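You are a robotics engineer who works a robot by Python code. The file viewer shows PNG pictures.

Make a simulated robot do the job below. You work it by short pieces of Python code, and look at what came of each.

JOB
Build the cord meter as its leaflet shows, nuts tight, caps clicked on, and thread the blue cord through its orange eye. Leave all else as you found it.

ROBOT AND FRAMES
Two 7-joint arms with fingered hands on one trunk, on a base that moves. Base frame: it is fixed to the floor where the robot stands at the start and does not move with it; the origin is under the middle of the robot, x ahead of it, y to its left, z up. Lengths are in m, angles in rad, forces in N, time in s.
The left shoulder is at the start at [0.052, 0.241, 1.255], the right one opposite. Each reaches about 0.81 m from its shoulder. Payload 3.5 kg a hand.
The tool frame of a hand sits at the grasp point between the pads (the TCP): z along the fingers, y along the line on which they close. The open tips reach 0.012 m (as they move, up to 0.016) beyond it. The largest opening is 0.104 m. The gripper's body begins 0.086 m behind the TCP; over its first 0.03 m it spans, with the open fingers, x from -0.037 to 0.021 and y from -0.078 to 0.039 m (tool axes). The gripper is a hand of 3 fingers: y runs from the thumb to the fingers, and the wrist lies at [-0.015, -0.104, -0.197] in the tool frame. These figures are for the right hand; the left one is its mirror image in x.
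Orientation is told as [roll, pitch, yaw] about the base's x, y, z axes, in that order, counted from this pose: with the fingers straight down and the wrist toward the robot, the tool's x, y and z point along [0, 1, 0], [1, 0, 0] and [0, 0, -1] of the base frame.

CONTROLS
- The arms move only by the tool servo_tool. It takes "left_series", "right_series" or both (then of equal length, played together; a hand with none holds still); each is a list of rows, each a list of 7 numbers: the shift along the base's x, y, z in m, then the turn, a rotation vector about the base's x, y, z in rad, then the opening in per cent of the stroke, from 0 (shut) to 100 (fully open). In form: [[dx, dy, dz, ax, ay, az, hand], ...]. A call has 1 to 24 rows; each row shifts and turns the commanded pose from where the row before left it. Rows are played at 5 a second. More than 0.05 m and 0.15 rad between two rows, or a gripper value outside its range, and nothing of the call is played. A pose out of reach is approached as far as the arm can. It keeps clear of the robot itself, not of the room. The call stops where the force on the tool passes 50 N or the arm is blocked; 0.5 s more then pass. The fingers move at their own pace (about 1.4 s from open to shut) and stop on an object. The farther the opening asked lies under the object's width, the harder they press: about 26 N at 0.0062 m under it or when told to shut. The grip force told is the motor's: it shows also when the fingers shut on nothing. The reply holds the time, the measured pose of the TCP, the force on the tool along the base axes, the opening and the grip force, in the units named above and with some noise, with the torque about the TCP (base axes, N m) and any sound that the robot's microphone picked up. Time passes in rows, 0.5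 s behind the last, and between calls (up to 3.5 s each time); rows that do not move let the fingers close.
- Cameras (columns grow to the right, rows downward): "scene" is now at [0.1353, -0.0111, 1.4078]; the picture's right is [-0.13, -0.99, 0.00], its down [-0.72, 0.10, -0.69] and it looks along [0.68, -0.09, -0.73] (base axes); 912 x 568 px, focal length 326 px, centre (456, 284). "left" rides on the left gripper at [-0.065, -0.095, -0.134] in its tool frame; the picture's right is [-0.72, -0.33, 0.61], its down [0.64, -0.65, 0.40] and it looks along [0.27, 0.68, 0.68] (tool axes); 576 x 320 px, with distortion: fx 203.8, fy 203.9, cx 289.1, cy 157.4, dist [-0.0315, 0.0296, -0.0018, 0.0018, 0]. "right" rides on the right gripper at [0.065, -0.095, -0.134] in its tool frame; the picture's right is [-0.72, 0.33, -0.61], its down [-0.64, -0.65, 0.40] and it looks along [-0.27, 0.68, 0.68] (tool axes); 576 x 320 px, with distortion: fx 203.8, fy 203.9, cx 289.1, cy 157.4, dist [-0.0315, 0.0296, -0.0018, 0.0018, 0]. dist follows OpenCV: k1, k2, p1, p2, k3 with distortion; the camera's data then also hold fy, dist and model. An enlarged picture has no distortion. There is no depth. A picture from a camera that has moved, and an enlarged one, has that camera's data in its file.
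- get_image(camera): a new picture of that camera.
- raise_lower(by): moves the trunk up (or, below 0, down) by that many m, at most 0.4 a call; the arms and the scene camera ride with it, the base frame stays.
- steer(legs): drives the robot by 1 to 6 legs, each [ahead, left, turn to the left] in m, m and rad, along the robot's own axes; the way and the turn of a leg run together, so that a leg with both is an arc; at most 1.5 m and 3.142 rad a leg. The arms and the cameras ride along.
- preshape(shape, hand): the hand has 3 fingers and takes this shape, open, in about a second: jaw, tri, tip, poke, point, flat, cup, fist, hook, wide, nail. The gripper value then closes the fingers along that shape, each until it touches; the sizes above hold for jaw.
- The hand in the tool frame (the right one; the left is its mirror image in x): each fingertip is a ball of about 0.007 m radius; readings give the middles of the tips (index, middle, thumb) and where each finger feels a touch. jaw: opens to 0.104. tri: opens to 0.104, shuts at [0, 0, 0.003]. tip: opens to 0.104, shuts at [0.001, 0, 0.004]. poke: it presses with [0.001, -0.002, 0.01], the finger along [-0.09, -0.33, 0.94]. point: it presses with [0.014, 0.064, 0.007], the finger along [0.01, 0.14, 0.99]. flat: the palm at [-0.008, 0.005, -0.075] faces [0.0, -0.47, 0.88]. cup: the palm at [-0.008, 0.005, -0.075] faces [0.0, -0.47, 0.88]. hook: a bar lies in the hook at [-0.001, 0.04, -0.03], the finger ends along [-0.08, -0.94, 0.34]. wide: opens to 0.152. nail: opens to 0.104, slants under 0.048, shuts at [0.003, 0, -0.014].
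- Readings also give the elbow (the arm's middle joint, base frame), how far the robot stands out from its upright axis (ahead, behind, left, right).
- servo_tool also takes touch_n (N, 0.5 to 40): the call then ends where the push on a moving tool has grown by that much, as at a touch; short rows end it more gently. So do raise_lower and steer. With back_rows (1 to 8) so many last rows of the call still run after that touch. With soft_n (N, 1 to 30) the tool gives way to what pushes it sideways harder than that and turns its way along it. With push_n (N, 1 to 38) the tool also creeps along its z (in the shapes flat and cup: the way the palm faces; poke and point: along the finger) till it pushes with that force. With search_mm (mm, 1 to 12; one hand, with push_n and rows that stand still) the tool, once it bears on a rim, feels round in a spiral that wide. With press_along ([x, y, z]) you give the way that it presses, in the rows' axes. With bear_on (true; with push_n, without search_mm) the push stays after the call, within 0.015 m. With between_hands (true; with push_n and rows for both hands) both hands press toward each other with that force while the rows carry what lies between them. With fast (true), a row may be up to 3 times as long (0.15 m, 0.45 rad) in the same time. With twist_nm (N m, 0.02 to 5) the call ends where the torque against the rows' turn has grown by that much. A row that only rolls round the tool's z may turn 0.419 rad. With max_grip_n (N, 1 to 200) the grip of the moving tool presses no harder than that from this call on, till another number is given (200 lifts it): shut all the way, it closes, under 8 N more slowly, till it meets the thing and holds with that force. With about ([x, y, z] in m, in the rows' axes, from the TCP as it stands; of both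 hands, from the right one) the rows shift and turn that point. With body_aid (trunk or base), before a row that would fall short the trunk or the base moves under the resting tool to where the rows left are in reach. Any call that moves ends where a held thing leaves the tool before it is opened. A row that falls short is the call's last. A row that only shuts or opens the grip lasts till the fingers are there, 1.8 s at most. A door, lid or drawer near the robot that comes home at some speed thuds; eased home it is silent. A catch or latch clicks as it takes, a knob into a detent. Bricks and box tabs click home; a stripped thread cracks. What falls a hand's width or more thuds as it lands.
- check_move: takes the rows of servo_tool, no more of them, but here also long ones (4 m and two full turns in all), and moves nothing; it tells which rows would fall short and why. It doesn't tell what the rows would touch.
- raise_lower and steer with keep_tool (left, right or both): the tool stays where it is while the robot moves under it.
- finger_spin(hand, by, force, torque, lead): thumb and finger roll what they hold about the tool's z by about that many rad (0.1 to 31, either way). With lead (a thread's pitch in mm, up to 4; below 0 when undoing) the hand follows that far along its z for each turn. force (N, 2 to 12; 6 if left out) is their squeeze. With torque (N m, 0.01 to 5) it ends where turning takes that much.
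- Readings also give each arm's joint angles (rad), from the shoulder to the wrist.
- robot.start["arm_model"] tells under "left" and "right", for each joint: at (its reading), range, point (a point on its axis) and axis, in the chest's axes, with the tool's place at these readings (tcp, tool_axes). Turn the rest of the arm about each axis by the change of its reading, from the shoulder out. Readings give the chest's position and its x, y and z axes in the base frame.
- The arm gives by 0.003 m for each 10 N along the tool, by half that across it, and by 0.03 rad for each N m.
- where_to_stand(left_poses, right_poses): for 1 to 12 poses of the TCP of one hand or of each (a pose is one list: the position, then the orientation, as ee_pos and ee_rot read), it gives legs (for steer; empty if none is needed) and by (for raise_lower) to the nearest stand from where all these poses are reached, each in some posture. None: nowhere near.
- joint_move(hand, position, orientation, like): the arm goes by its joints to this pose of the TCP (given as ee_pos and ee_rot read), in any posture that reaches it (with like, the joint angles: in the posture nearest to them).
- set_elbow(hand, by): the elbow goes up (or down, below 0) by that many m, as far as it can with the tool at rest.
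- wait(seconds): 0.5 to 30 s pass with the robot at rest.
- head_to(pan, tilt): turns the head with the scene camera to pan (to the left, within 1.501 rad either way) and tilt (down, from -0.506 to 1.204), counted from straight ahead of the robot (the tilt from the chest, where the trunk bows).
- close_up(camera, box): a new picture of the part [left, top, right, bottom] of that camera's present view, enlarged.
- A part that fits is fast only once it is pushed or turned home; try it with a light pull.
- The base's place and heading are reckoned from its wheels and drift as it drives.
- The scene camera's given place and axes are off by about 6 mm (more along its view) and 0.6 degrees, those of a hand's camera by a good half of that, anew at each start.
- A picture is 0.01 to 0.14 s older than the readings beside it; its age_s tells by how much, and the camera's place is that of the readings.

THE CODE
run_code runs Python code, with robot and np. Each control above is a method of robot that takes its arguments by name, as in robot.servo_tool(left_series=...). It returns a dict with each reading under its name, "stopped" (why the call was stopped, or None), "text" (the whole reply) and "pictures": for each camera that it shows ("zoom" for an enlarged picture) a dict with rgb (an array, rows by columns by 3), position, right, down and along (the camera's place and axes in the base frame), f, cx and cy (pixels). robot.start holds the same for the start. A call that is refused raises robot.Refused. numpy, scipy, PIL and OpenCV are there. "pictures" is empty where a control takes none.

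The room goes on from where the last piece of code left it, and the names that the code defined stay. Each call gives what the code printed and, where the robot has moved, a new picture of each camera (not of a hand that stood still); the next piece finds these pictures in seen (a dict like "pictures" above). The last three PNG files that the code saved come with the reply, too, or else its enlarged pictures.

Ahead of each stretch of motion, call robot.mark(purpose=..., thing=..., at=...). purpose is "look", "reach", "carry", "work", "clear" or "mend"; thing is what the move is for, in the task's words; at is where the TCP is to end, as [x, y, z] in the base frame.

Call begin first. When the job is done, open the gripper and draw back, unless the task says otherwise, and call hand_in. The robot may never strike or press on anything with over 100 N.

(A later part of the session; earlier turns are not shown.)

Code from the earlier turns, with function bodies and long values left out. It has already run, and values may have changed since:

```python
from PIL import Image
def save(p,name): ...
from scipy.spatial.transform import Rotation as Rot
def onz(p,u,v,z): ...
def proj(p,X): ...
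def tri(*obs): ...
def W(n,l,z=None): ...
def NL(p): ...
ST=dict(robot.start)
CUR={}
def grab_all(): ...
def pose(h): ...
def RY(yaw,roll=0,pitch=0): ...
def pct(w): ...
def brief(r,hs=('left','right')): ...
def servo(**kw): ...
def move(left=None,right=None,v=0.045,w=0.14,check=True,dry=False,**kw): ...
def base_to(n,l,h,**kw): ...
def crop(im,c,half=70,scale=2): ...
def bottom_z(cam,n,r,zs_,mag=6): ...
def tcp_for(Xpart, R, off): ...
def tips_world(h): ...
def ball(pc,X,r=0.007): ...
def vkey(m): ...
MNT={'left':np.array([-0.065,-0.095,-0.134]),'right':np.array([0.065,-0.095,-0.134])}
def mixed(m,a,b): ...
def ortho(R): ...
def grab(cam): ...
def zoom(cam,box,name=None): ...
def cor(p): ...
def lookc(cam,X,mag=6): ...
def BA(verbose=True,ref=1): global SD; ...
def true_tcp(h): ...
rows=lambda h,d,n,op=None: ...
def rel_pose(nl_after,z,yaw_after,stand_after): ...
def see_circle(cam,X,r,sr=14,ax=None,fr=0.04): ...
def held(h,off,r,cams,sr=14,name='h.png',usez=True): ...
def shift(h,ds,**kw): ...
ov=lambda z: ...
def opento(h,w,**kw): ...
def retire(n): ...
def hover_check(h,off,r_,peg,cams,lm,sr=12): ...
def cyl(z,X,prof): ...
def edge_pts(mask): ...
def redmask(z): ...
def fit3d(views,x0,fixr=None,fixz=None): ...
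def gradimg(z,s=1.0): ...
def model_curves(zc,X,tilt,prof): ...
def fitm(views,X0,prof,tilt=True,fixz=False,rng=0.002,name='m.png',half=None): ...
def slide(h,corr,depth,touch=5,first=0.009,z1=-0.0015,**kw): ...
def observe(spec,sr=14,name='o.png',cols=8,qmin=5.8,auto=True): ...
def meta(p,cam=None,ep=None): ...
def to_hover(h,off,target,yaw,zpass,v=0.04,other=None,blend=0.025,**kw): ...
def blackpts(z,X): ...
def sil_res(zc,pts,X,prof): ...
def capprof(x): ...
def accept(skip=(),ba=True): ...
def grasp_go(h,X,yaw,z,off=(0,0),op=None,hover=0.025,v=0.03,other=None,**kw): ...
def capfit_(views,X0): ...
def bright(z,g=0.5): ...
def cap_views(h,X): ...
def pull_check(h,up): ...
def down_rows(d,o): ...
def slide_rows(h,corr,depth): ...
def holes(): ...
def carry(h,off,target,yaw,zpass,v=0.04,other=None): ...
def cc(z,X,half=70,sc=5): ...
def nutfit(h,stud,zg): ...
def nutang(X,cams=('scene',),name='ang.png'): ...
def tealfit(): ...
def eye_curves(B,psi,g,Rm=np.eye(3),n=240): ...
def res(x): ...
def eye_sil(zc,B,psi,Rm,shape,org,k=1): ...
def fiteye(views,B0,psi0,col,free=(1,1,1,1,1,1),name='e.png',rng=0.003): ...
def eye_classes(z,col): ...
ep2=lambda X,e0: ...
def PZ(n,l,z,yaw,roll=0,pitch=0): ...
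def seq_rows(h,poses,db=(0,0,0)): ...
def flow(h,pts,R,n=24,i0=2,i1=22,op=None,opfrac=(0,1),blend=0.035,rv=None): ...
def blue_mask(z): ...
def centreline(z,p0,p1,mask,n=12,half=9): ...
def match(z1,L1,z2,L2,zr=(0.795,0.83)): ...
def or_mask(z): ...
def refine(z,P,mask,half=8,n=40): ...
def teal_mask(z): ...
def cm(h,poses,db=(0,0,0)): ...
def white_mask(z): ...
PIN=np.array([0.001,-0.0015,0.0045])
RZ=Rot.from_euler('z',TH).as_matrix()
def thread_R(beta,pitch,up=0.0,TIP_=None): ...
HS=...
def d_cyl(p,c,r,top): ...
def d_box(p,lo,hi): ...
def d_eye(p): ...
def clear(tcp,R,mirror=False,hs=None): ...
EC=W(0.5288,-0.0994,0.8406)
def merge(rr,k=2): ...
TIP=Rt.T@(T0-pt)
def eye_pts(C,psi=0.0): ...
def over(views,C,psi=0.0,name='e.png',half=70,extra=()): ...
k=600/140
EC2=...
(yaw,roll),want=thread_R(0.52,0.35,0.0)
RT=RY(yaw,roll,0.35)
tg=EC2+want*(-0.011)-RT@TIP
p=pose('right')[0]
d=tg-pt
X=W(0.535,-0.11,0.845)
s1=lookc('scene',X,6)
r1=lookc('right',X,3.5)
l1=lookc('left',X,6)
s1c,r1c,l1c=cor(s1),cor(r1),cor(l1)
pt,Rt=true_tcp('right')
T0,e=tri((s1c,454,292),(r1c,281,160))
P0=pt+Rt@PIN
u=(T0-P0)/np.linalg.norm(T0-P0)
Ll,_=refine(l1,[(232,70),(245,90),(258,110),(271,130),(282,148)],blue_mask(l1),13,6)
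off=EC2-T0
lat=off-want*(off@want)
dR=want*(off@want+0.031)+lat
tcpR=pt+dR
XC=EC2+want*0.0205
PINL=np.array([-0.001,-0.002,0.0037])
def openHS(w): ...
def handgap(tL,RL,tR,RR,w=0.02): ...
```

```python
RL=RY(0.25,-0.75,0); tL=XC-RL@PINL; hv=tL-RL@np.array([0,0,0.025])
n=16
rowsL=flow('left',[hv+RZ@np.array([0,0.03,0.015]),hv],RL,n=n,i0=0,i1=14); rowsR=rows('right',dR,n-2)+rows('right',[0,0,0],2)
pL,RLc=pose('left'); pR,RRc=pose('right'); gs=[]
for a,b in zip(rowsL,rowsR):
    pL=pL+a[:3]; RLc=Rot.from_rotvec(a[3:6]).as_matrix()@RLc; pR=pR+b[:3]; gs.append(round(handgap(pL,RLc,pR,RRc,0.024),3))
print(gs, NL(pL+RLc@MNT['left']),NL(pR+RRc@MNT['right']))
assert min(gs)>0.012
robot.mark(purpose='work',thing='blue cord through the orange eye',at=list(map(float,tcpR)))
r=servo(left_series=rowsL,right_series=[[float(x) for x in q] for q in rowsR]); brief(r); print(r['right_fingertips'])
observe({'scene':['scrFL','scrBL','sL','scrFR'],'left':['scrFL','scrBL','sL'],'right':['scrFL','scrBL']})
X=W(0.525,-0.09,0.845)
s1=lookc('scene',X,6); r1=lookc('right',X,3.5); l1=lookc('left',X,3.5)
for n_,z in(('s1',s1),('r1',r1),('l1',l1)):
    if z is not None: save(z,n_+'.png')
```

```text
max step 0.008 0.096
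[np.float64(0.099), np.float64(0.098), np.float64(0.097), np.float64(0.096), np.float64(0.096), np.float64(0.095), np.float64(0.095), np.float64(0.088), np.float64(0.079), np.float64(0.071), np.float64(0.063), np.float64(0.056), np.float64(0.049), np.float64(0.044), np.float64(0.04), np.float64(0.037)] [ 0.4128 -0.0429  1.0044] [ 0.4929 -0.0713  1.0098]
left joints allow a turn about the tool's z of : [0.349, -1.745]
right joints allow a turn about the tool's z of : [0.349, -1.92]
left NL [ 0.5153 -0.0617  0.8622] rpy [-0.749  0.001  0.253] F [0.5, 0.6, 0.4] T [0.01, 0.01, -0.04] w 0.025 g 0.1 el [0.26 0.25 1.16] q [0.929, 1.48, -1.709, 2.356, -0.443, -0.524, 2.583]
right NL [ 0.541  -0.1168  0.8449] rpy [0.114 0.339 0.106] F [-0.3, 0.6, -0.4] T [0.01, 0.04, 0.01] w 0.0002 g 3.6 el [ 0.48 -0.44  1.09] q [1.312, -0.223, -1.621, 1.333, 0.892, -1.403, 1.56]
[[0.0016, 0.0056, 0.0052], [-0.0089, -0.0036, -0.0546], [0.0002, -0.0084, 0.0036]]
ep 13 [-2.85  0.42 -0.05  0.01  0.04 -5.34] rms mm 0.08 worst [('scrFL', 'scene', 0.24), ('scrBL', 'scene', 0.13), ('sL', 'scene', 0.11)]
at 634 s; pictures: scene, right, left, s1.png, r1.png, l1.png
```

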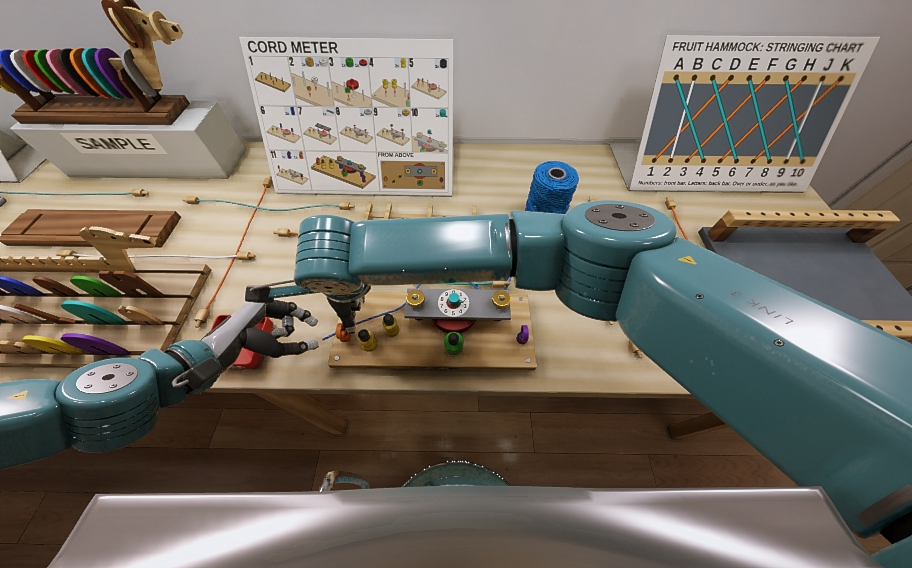

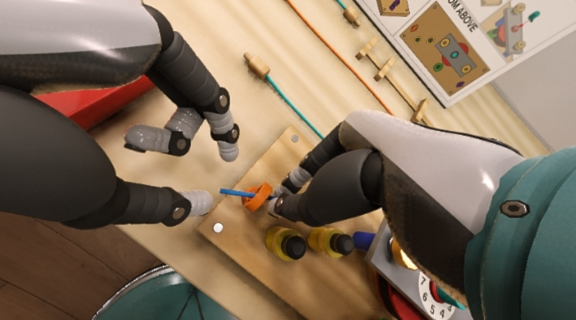

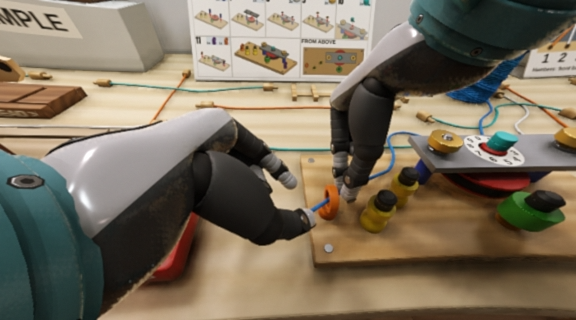

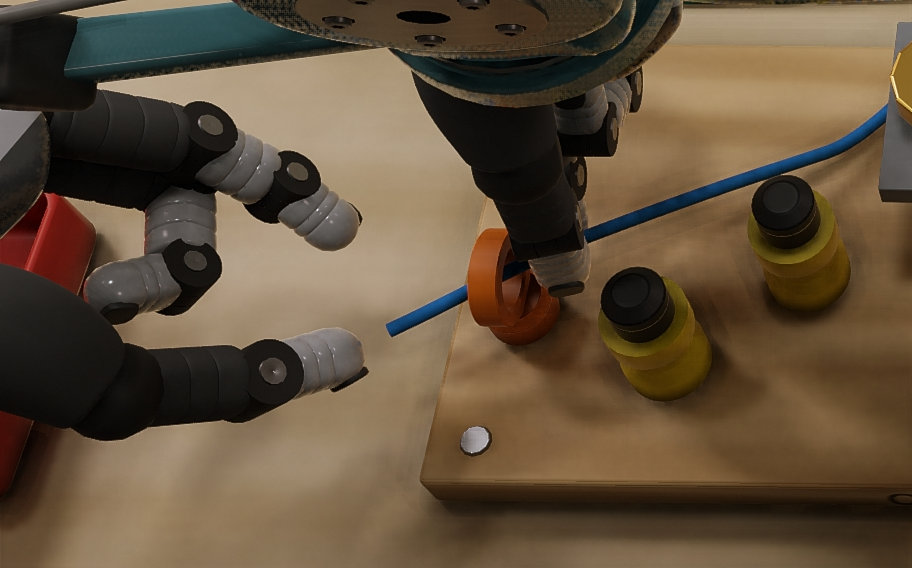

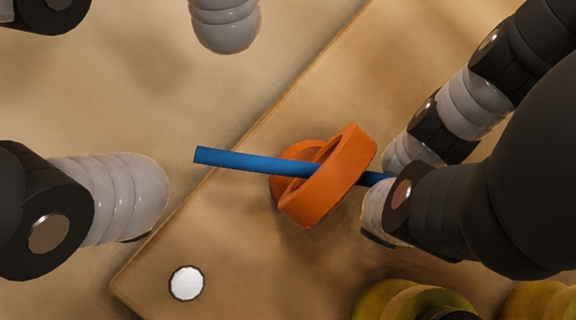

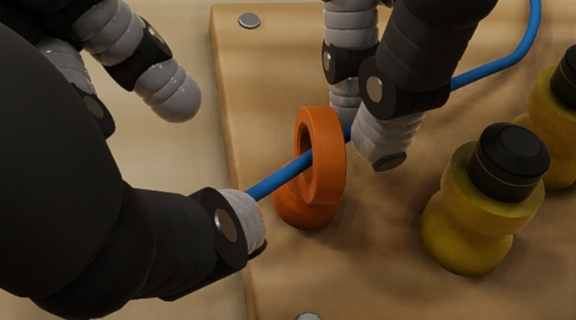

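```python
s1c,r1c,l1c=cor(s1),cor(r1),cor(l1); pt,Rt=true_tcp('right'); pl,Rl=true_tcp('left')
T0,e=tri((s1c,390,331),(r1c,194.5,154)); print('tip',NL(T0),e,'model',NL(pt+Rt@TIP),'beyond eye',np.linalg.norm(T0-EC2))
P0=pt+Rt@PIN; u=(T0-P0)/np.linalg.norm(T0-P0)
ft=np.array(ST['left_fingertips']); print(ft)
bi,e=tri((s1c,333,225),(r1c,226,21),(l1c,173,94)); print('index ball seen',NL(bi),e,'model',NL(pl+Rl@ft[0]))
XC=T0-u*0.0115; print(proj(l1c,XC))
tL=XC-RL@PINL; print(NL(tL),float(clear(tL,RL,True,openHS(0.02))['eye']),float(clear(tL,RL,True)['eye']))
robot.mark(purpose='reach',thing="blue cord's tip",at=list(map(float,tL)))
d=tL-pl; p=pose('left')[0]
r=move(left=dict(pts=[p+d],R=RL,op=pct(0.018)),v=0.006)
observe({'scene':['scrFL','scrBL','sL','scrFR'],'left':['scrFL','scrBL','sL'],'right':['scrFL','scrBL']})
s1=lookc('scene',XC,6); r1=lookc('right',XC,4); l1=lookc('left',XC,4)
pl,Rl=true_tcp('left'); print('cord in left tool',Rl.T@(XC-pl),r['left_fingertips'])
for n_,z in(('s1',s1),('r1',r1),('l1',l1)):
    if z is not None: save(z,n_+'.png')
```

```text
tip [ 0.5129 -0.0732  0.8411] [0.0001, 0.0001] model [ 0.513  -0.0735  0.8415] beyond eye 0.031079796511499065
[[ 0.0002  0.0191  0.0034]
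 [ 0.009  -0.0041 -0.0476]
 [-0.0003 -0.02    0.0024]]
index ball seen [ 0.5356 -0.0592  0.8605] [0.0005, 0.0004, 0.0006] model [ 0.5347 -0.0594  0.8595]
[265.3521 187.8733]
[ 0.5198 -0.0795  0.8433] 8.1 4.7
left joints allow a turn about the tool's z of : [0.349, -1.047]
left NL [ 0.5195 -0.0786  0.8438] rpy [-0.749  0.     0.251] F [0.6, 0.6, -0.8] T [0.02, 0.04, -0.02] w 0.0199 g 0.0 el [0.28 0.24 1.14] q [0.894, 1.382, -1.712, 2.314, -0.473, -0.588, 2.594]
ep 13 [-2.86  0.42 -0.05  0.01  0.04 -5.31] rms mm 0.07 worst [('scrFL', 'scene', 0.24), ('scrBL', 'scene', 0.13), ('sL', 'scene', 0.11)]
cord in left tool [-0.0011 -0.0012  0.0036] [[-0.0012, 0.0164, 0.0039], [0.009, -0.0041, -0.0476], [0.0003, -0.0168, 0.0029]]
at 635 s; pictures: scene, left, s1.png, r1.png, l1.png
```

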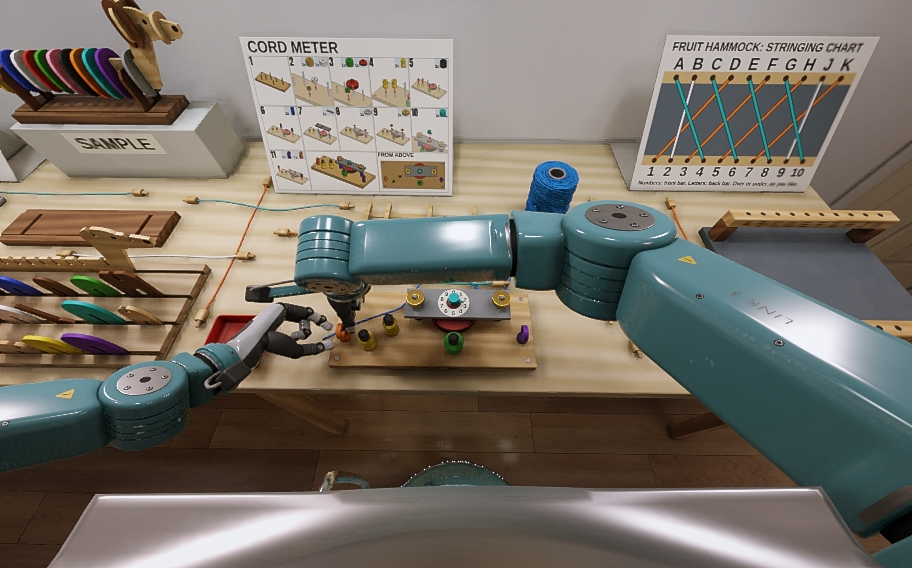

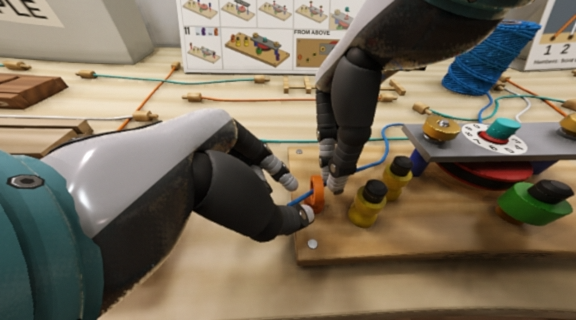

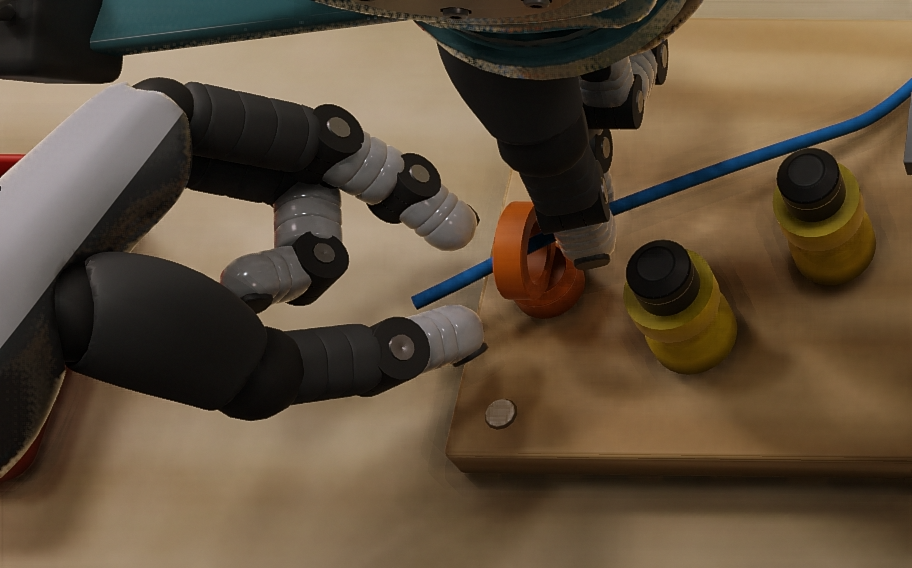

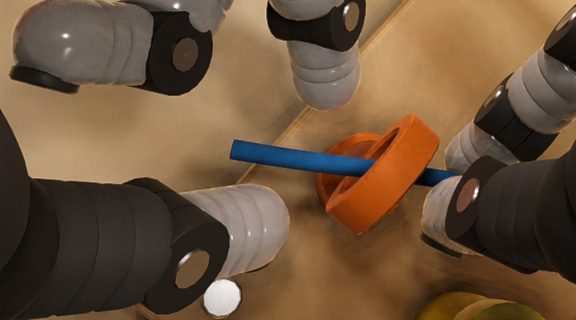

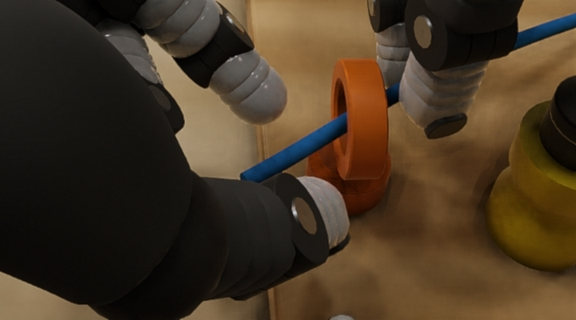

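```python
s1c,r1c,l1c=cor(s1),cor(r1),cor(l1); ft=np.array(ST['left_fingertips'])
bi,e=tri((s1c,451,226),(r1c,327,78),(l1c,258,95)); print('index',NL(bi),e,'model',NL(pl+Rl@ft[0]))
bt,e=tri((s1c,459,331),(r1c,255,218),(l1c,313,210)); print('thumb',NL(bt),e,'model',NL(pl+Rl@ft[2]))
print('cord',NL(XC))
mid=(bi+bt)/2+Rl@np.array([-0.0005,0,0.0008]); dz=float(np.clip(XC[2]-0.0003-mid[2],-0.002,0.002)); print('dz',dz)
robot.mark(purpose='reach',thing="blue cord's tip",at=list(map(float,tL)))
rr=[[0,0,dz,0,0,0,pct(0.012)]]+[[0,0,0,0,0,0,pct(0.0015)]]*5
r=servo(left_series=rr,max_grip_n=4); brief(r,['left']); print(r['left_fingertips'])
grab_all()
s1=lookc('scene',XC,6); r1=lookc('right',XC,4); l1=lookc('left',XC,4)
for n_,z in(('s1',s1),('r1',r1),('l1',l1)):
    if z is not None: save(z,n_+'.png')
```

```text
index [ 0.5362 -0.0781  0.8413] [0.0002, 0.0002, 0.0002] model [ 0.5358 -0.0791  0.8411]
thumb [ 0.5057 -0.0863  0.8407] [0.0005, 0.0007, 0.0006] model [ 0.5032 -0.0856  0.8408]
cord [ 0.5186 -0.0832  0.8413]
dz 0.0002397443750556949
left_mean force : [-0.14, 0.2, 0.1]
right_mean force : [0.24, -0.08, -0.08]
left joints allow a turn about the tool's z of : [0.349, -1.047]
left NL [ 0.5194 -0.0785  0.8439] rpy [-0.749  0.001  0.251] F [0.7, 0.0, 0.4] T [0.01, -0.01, -0.01] w 0.0 g 4.2 el [0.28 0.24 1.14] q [0.894, 1.384, -1.712, 2.314, -0.473, -0.588, 2.592]
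[[-0.0015, 0.0041, 0.0041], [0.0094, -0.0047, -0.0548], [0.001, -0.0093, 0.0053]]
at 638 s; pictures: scene, left, s1.png, r1.png, l1.png
```

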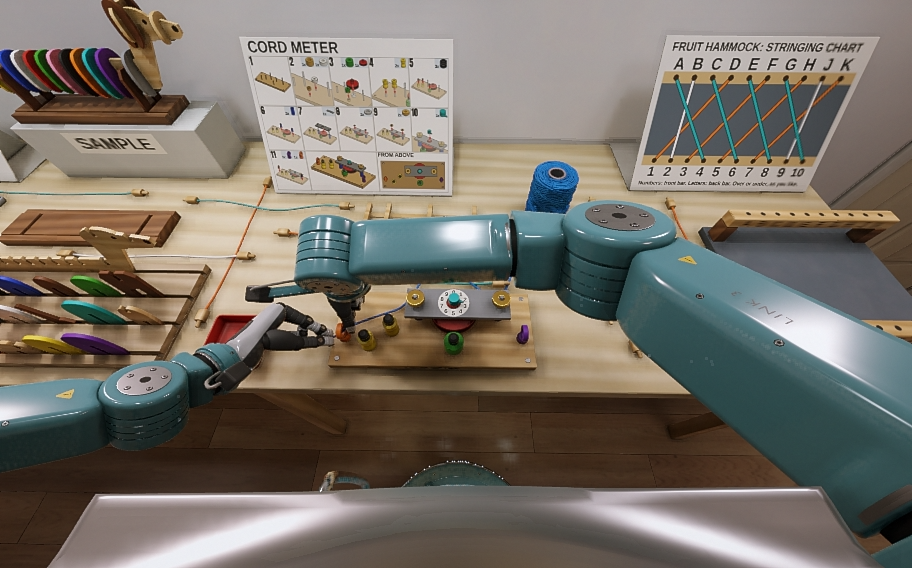

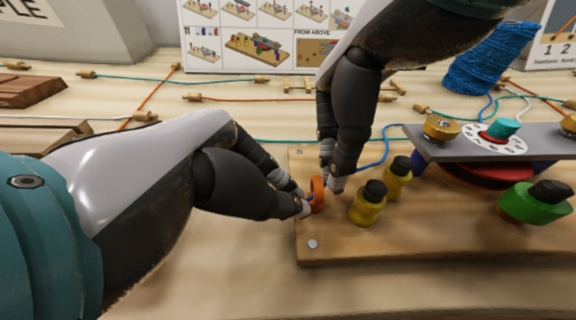

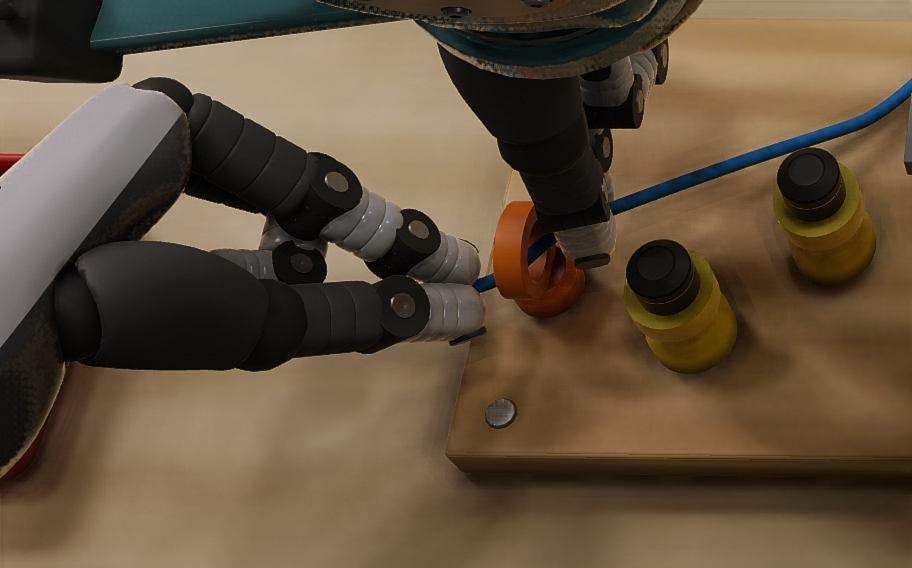

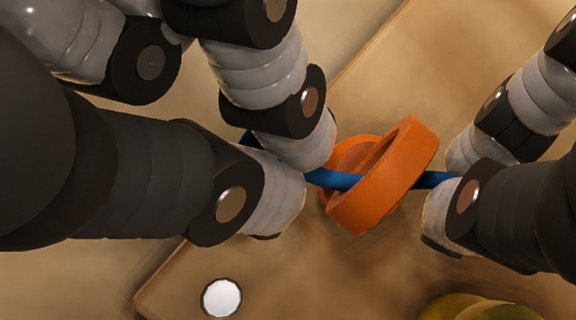

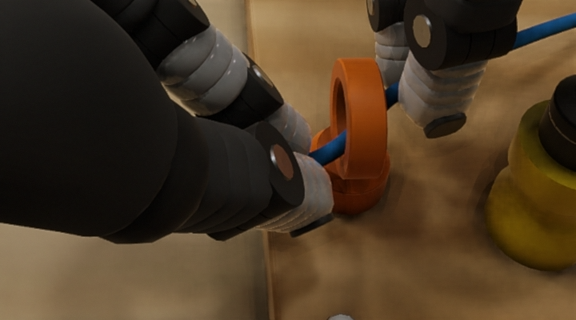

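```python
def dN(n,l,z): return [float(x) for x in RZ@np.array([n,l,z])]
op=pct(0.012)
rR=[dN(0.0015,-0.001,0)+[0,0,0,op]]*2+[dN(0,0,0.002)+[0,0,0,op]]+[dN(0.0008,-0.001,0.008)+[0,0,0,op]]*2+[dN(0.001,-0.002,0.016)+[0,0,0,op]]*2
p0=pose('right')[0].copy(); off0=np.array(rR)[:,:3].sum(0)
pts=[W(0.55,-0.16,0.96)-off0,W(0.53,-0.32,1.0)-off0,W(0.49,-0.53,1.0)-off0]
r2=flow('right',pts,RY(0.9,0,0),n=17,i0=3,i1=17,op=op,blend=0.06)
for i,q in enumerate(r2): q[6]=float(op+(pct(0.04)-op)*min(1,(i+1)/8))
rR=rR+r2
rL=rows('left',[0,0,0],7)+rows('left',dN(-0.004,0.04,0),12)+rows('left',[0,0,0],5)
print(robot.check_move(left_series=rL,right_series=rR)['text'].split('\n')[0])
robot.mark(purpose='work',thing='blue cord through the orange eye',at=list(map(float,W(0.5154,-0.0385,0.844))))
r=servo(left_series=rL,right_series=rR); brief(r); print(r['left_fingertips'])
grab_all()
s1=lookc('scene',W(0.63,-0.27,0.82),2.4); l1=lookc('left',W(0.525,-0.08,0.84),2.5); r1=lookc('right',W(0.66,-0.36,0.81),2)
for n_,z in(('s1',s1),('r1',r1),('l1',l1)):
    if z is not None: save(z,n_+'.png')
```

```text
max step 0.034 0.067
right hand would fall short: row 21, 22 (row 21: joint 4 at its end (1 is at the shoulder); short by 0.026 m and 0.07 rad; another posture of the arm reaches the last pose; with body_aid the robot looks for a place from which the rows are in reach)
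right hand out of reach, approached as far as the arm can : row 21 (row 21: joint 4 at its end (1 is at the shoulder); short by 0.026 m and 0.07 rad)
left joints allow a turn about the tool's z of : [0.175, -2.094]
right joints allow a turn about the tool's z of : [0.0, -3.84]
left NL [ 0.5148 -0.0392  0.8433] rpy [-0.749  0.001  0.251] F [-0.8, -0.5, -0.1] T [0.02, 0.02, 0.0] w 0.0 g 3.8 el [0.25 0.25 1.16] q [0.857, 1.494, -1.681, 2.267, -0.62, -0.449, 2.744]
right NL [ 0.506  -0.4504  0.9995] rpy [0.066 0.093 0.683] F [-0.3, 0.1, 0.5] T [-0.03, 0.01, 0.01] w 0.0394 g 0.1 el [ 0.37 -0.79  1.18] q [1.525, 1.133, -1.347, 2.506, 1.258, -1.206, 0.754]
[[-0.0007, 0.0041, 0.0039], [0.0094, -0.0047, -0.0548], [0.001, -0.0093, 0.0053]]
at 643 s; pictures: scene, right, left, s1.png, r1.png, l1.png
```

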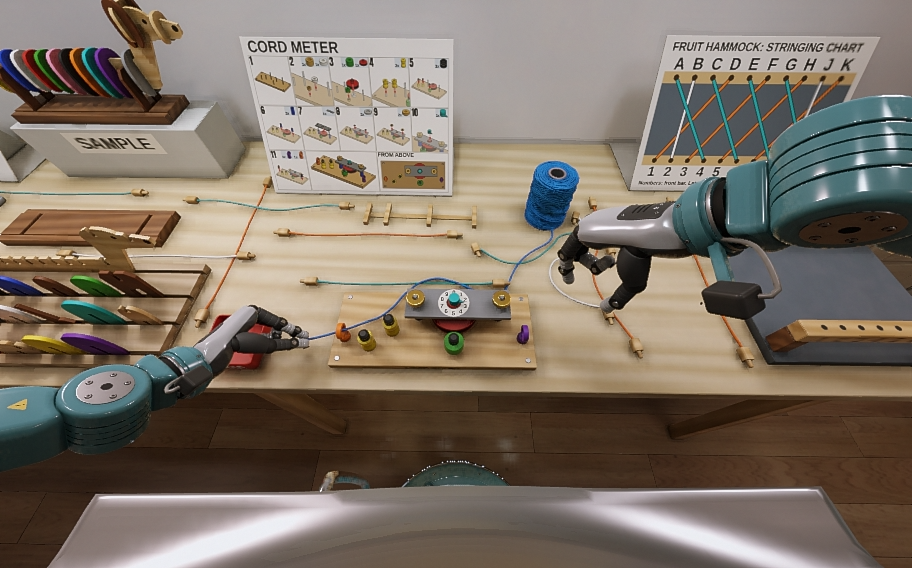

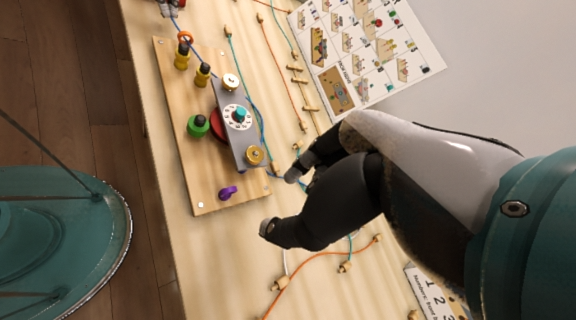

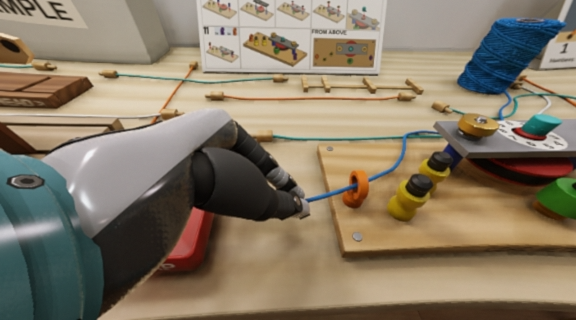

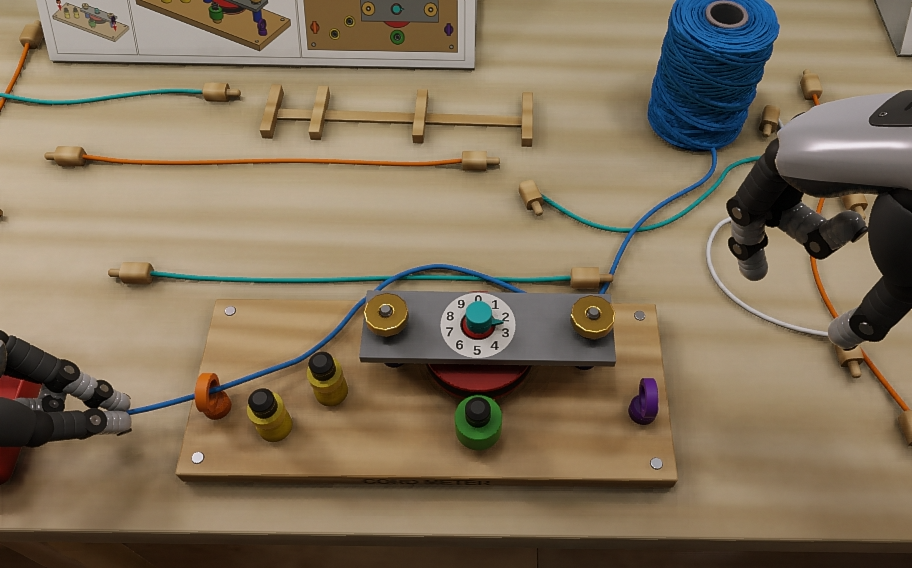

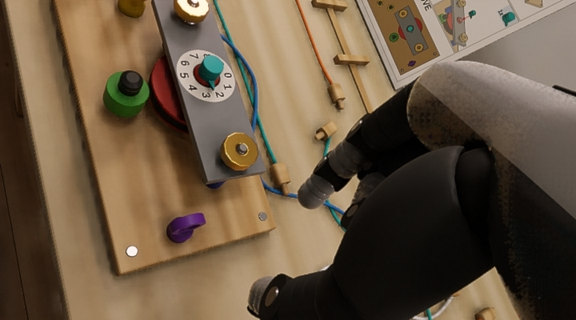

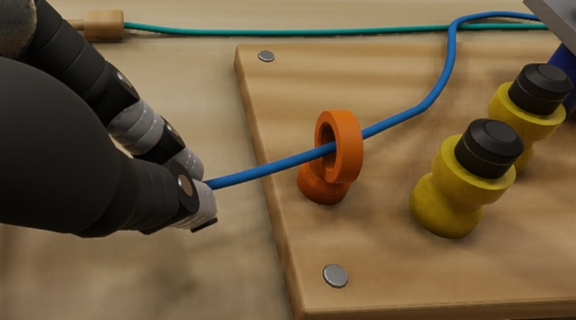

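```python
z=lookc('scene',W(0.53,0.03,0.82),5); save(z,'s2.png'); s1c=cor(s1)
print('plug',NL(onz(s1c,587,277,0.808)))
P=[(713,150,0.808),(710,175,0.805),(680,196,0.803),(645,218,0.805),(620,252,0.803),(606,285,0.803),(590,302,0.803),(555,303,0.803),(520,290,0.804),(480,275,0.807),(440,267,0.808),(400,277,0.812),(365,300,0.819),(330,335,0.819),(300,357,0.82),(260,375,0.827),(210,393,0.836)]
Q=np.array([onz(s1c,*q) for q in P]); print(np.round([NL(q) for q in Q],3)); L=np.linalg.norm(np.diff(Q,axis=0),axis=1)
print('len',L.sum(),'taut via plug',np.linalg.norm(Q[5]-Q[0])+np.linalg.norm(Q[6]-Q[5])+np.linalg.norm(Q[-1]-Q[6]))
sc=cor(CUR['scene'])
for uv in((272,319),(258,366)): print([np.round(NL(onz(sc,*uv,q)),3) for q in(0.82,0.83)])
```

```text
plug [ 0.6437 -0.3753  0.808 ]
[[ 0.78  -0.5    0.808]
 [ 0.753 -0.494  0.805]
 [ 0.731 -0.464  0.803]
 [ 0.706 -0.43   0.805]
 [ 0.672 -0.406  0.803]
 [ 0.639 -0.391  0.803]
 [ 0.623 -0.377  0.803]
 [ 0.622 -0.349  0.803]
 [ 0.634 -0.321  0.804]
 [ 0.647 -0.289  0.807]
 [ 0.654 -0.256  0.808]
 [ 0.642 -0.225  0.812]
 [ 0.616 -0.2    0.819]
 [ 0.586 -0.176  0.819]
 [ 0.567 -0.155  0.82 ]
 [ 0.549 -0.13   0.827]
 [ 0.531 -0.1    0.836]]
len 0.5380021906700465 taut via plug 0.49331225305794413
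[array([0.563, 0.033, 0.82 ]), array([0.557, 0.027, 0.83 ])]
[array([0.478, 0.031, 0.82 ]), array([0.474, 0.024, 0.83 ])]
at 643 s; pictures: s2.png
```

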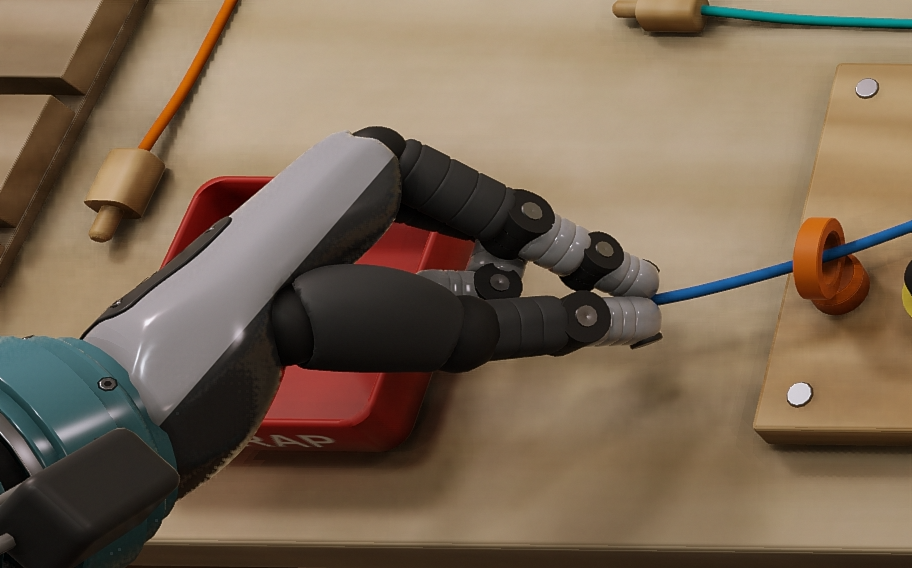

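```python
robot.mark(purpose='work',thing='blue cord through the orange eye',at=list(map(float,W(0.513,-0.007,0.841))))
r=servo(left_series=rows('left',dN(-0.002,0.032,-0.002),8),touch_n=3); brief(r,['left']); print(r['left_fingertips'])
robot.mark(purpose='clear',thing='blue cord',at=list(map(float,W(0.51,0.005,0.885))))
op=pct(0.026)
r=servo(left_series=rows('left',[0,0,0],3,op)+rows('left',dN(-0.002,0.012,0.044),4,op)); brief(r,['left'])
grab_all()
s1=lookc('scene',W(0.60,-0.22,0.82),2.4); l1=lookc('left',W(0.525,-0.06,0.83),2.5); s2=lookc('scene',W(0.525,-0.07,0.83),6)
for n_,z in(('s1',s1),('s2',s2),('l1',l1)):
    if z is not None: save(z,n_+'.png')
```

```text
left joints allow a turn about the tool's z of : [0.0, 0.0]
left NL [ 0.5119 -0.0063  0.8417] rpy [-0.749  0.001  0.253] F [-0.2, 0.0, 0.3] T [-0.01, -0.01, -0.01] w 0.0 g 4.2 el [0.24 0.25 1.17] q [0.831, 1.564, -1.66, 2.206, -0.833, -0.351, 2.964]
[[-0.0007, 0.0041, 0.0039], [0.0094, -0.0047, -0.0548], [0.001, -0.0093, 0.0053]]
left joints allow a turn about the tool's z of : [0.0, 0.0]
left NL [0.5114 0.0066 0.8867] rpy [-0.748  0.     0.25 ] F [-1.0, 0.4, 0.3] T [0.0, 0.02, 0.02] w 0.0241 g 0.0 el [0.21 0.25 1.21] q [0.852, 1.703, -1.58, 2.304, -0.674, -0.264, 2.855]
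at 647 s; pictures: scene, left, s1.png, s2.png, l1.png
```

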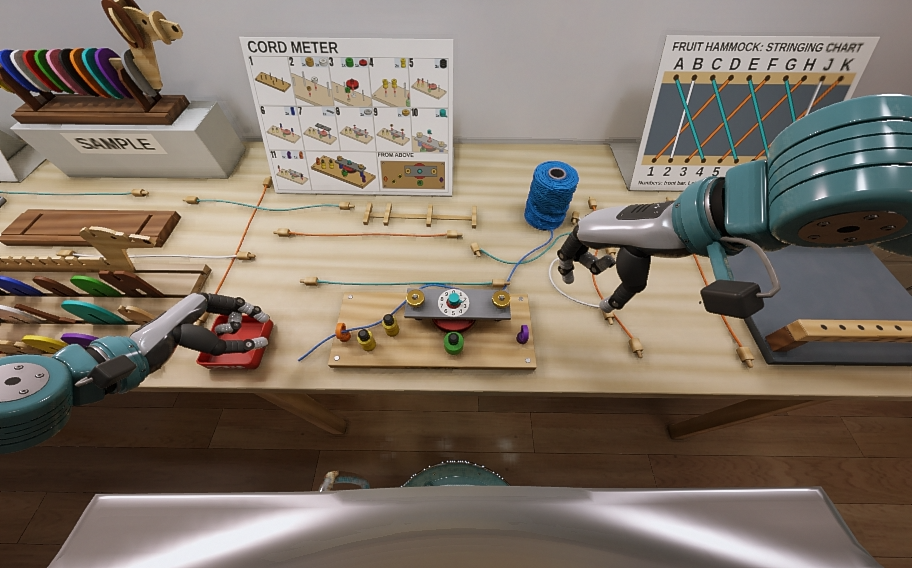

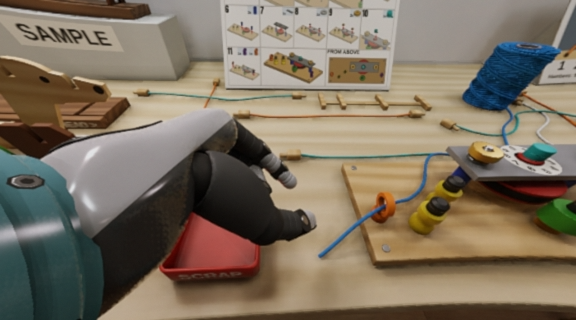

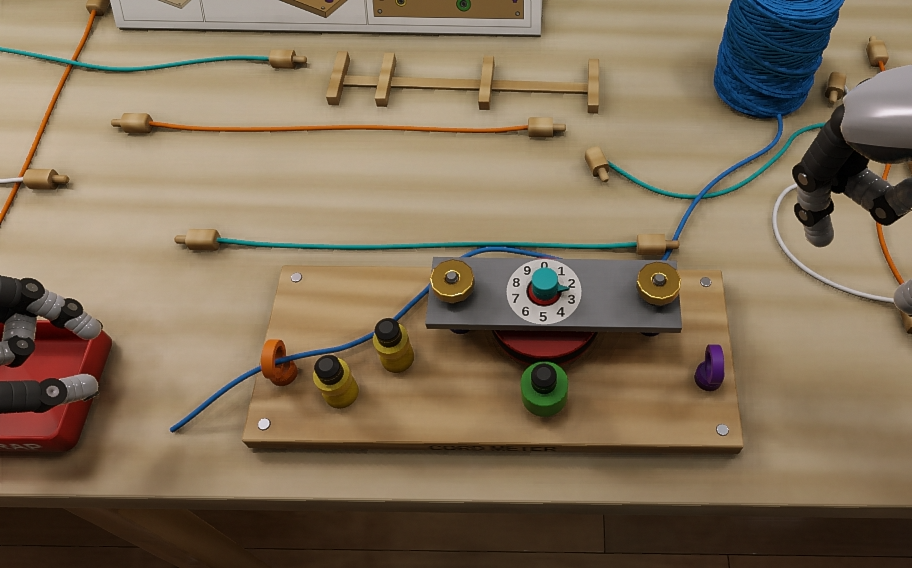

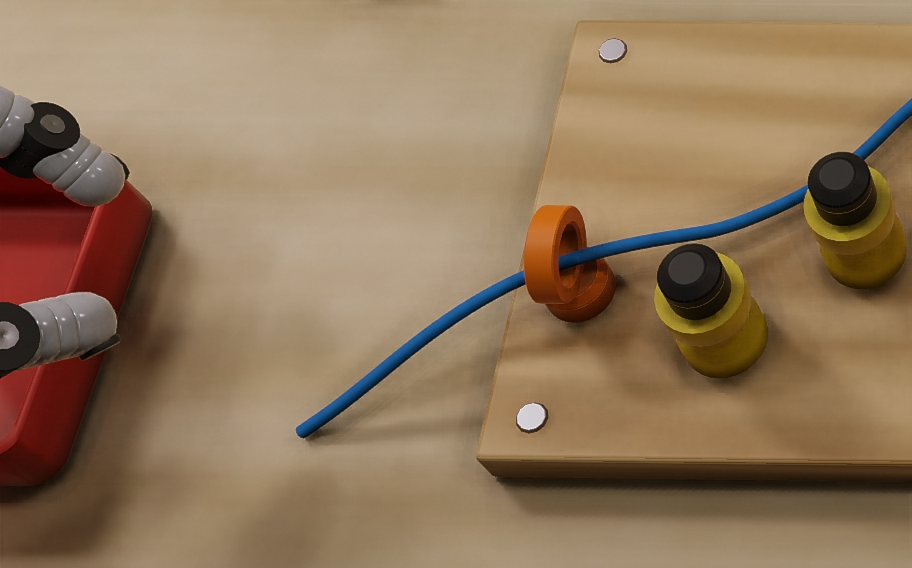

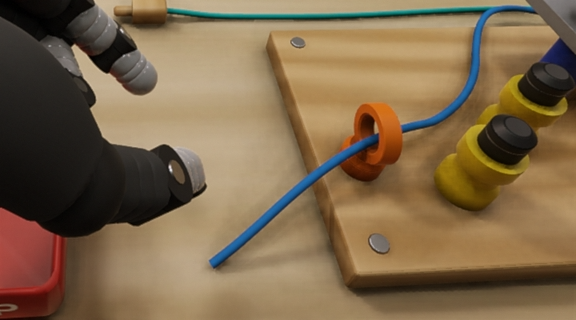

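```python
s2c,l1c=cor(s2),cor(l1); T1,e=tri((s2c,300,433),(l1c,213,264)); print('tip',NL(T1),e,'from eye',np.linalg.norm(T1-EC2))
robot.mark(purpose='clear',thing='blue cord',at=list(map(float,W(0.54,0.10,1.0))))
sp=dict(left=dict(pts=[W(0.52,0.04,0.95),W(0.54,0.10,1.0)],R=RY(-0.3,-0.45,0),op=pct(0.06),blend=0.04))
r=move(**sp,v=0.025,w=0.09)
grab_all()
s2=lookc('scene',W(0.525,-0.07,0.83),6); T2=onz(cor(s2),*proj(cor(s2),T1),T1[2])
za=zoom('scene',[225,25,485,200]); zb=zoom('scene',[285,235,575,400])
im=Image.new('RGB',(1824,568)); im.paste(Image.fromarray(za['rgb']).resize((912,568)),(0,0)); im.paste(Image.fromarray(zb['rgb']).resize((912,568)),(912,0)); im.save('f1.png')
save(s2,'s2.png')
Image.fromarray(robot.start['pictures']['scene']['rgb']).save('start.png')
```

```text
tip [ 0.4929 -0.0232  0.8012] [0.0002, 0.0002] from eye 0.09383590268580716
left joints allow a turn about the tool's z of : [1.745, -0.698]
left NL [0.5389 0.0974 0.9979] rpy [-0.448 -0.001 -0.296] F [-0.1, -0.3, 0.0] T [0.0, -0.03, 0.02] w 0.0603 g 0.1 el [0.22 0.23 1.3 ] q [0.353, 1.965, -0.654, 1.969, -0.466, 0.585, 2.529]
at 650 s; pictures: scene, left, f1.png, s2.png, start.png
```

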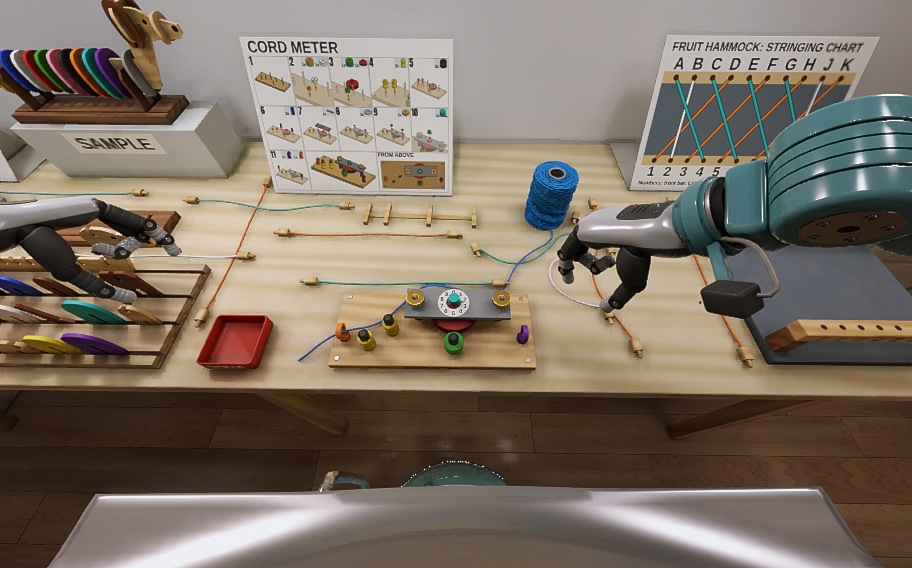

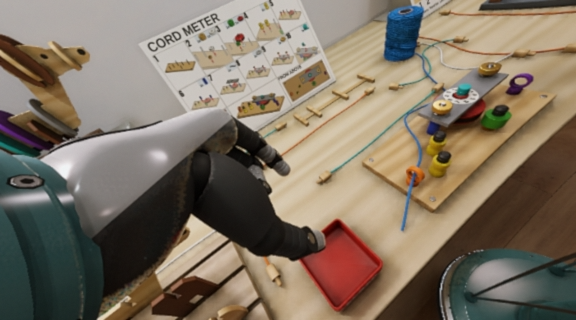

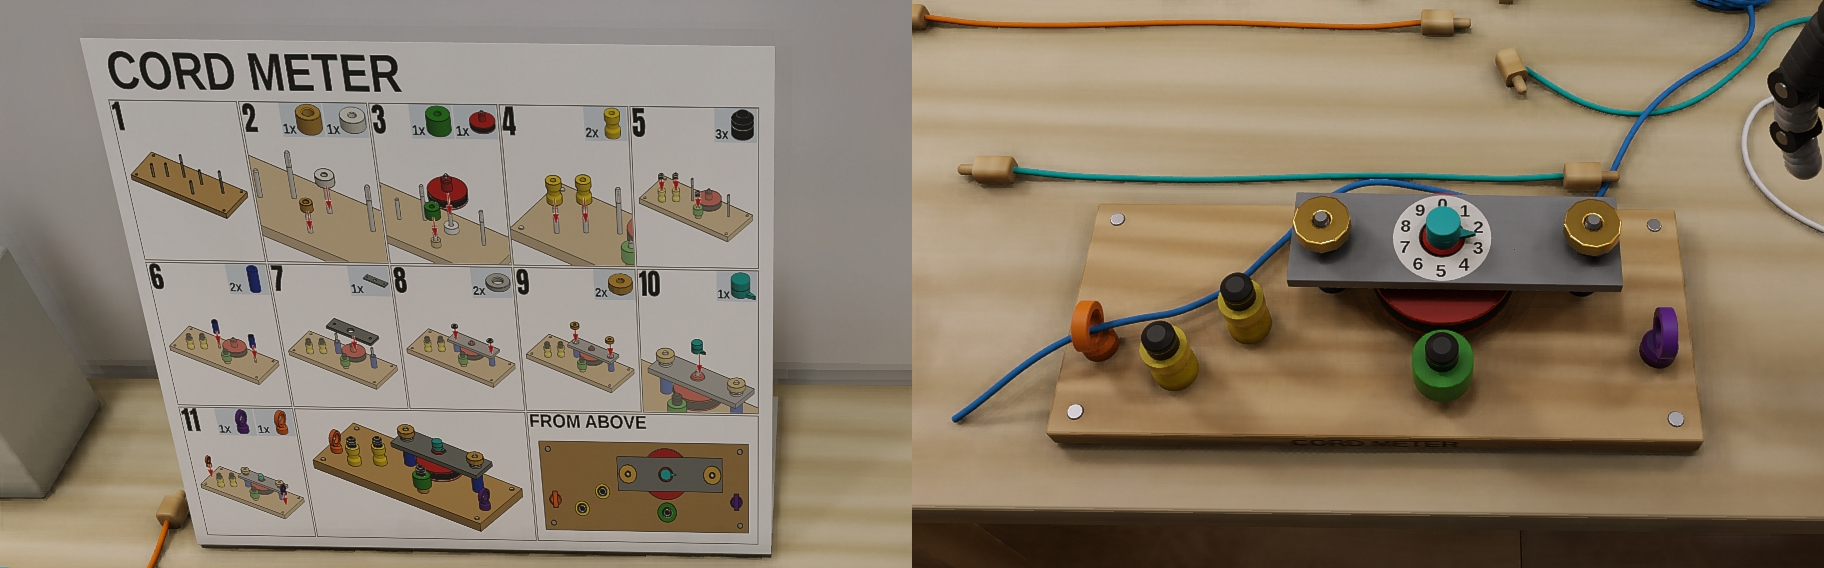

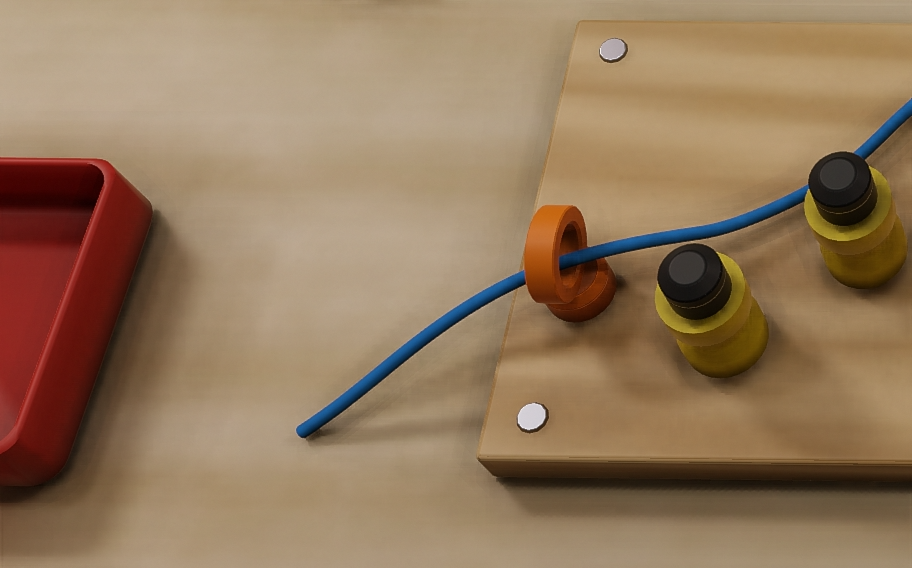

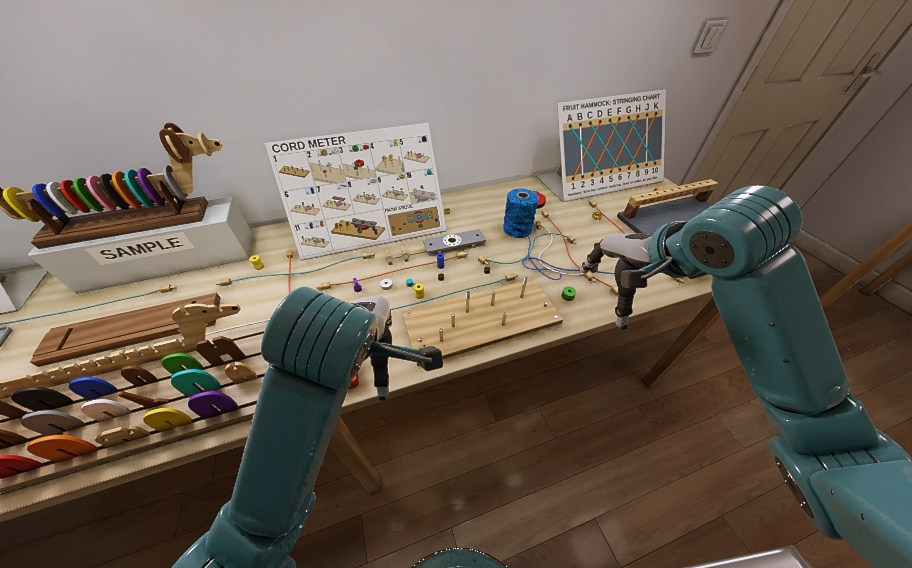

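Request:
hand_in()

```text
Handed in.
```

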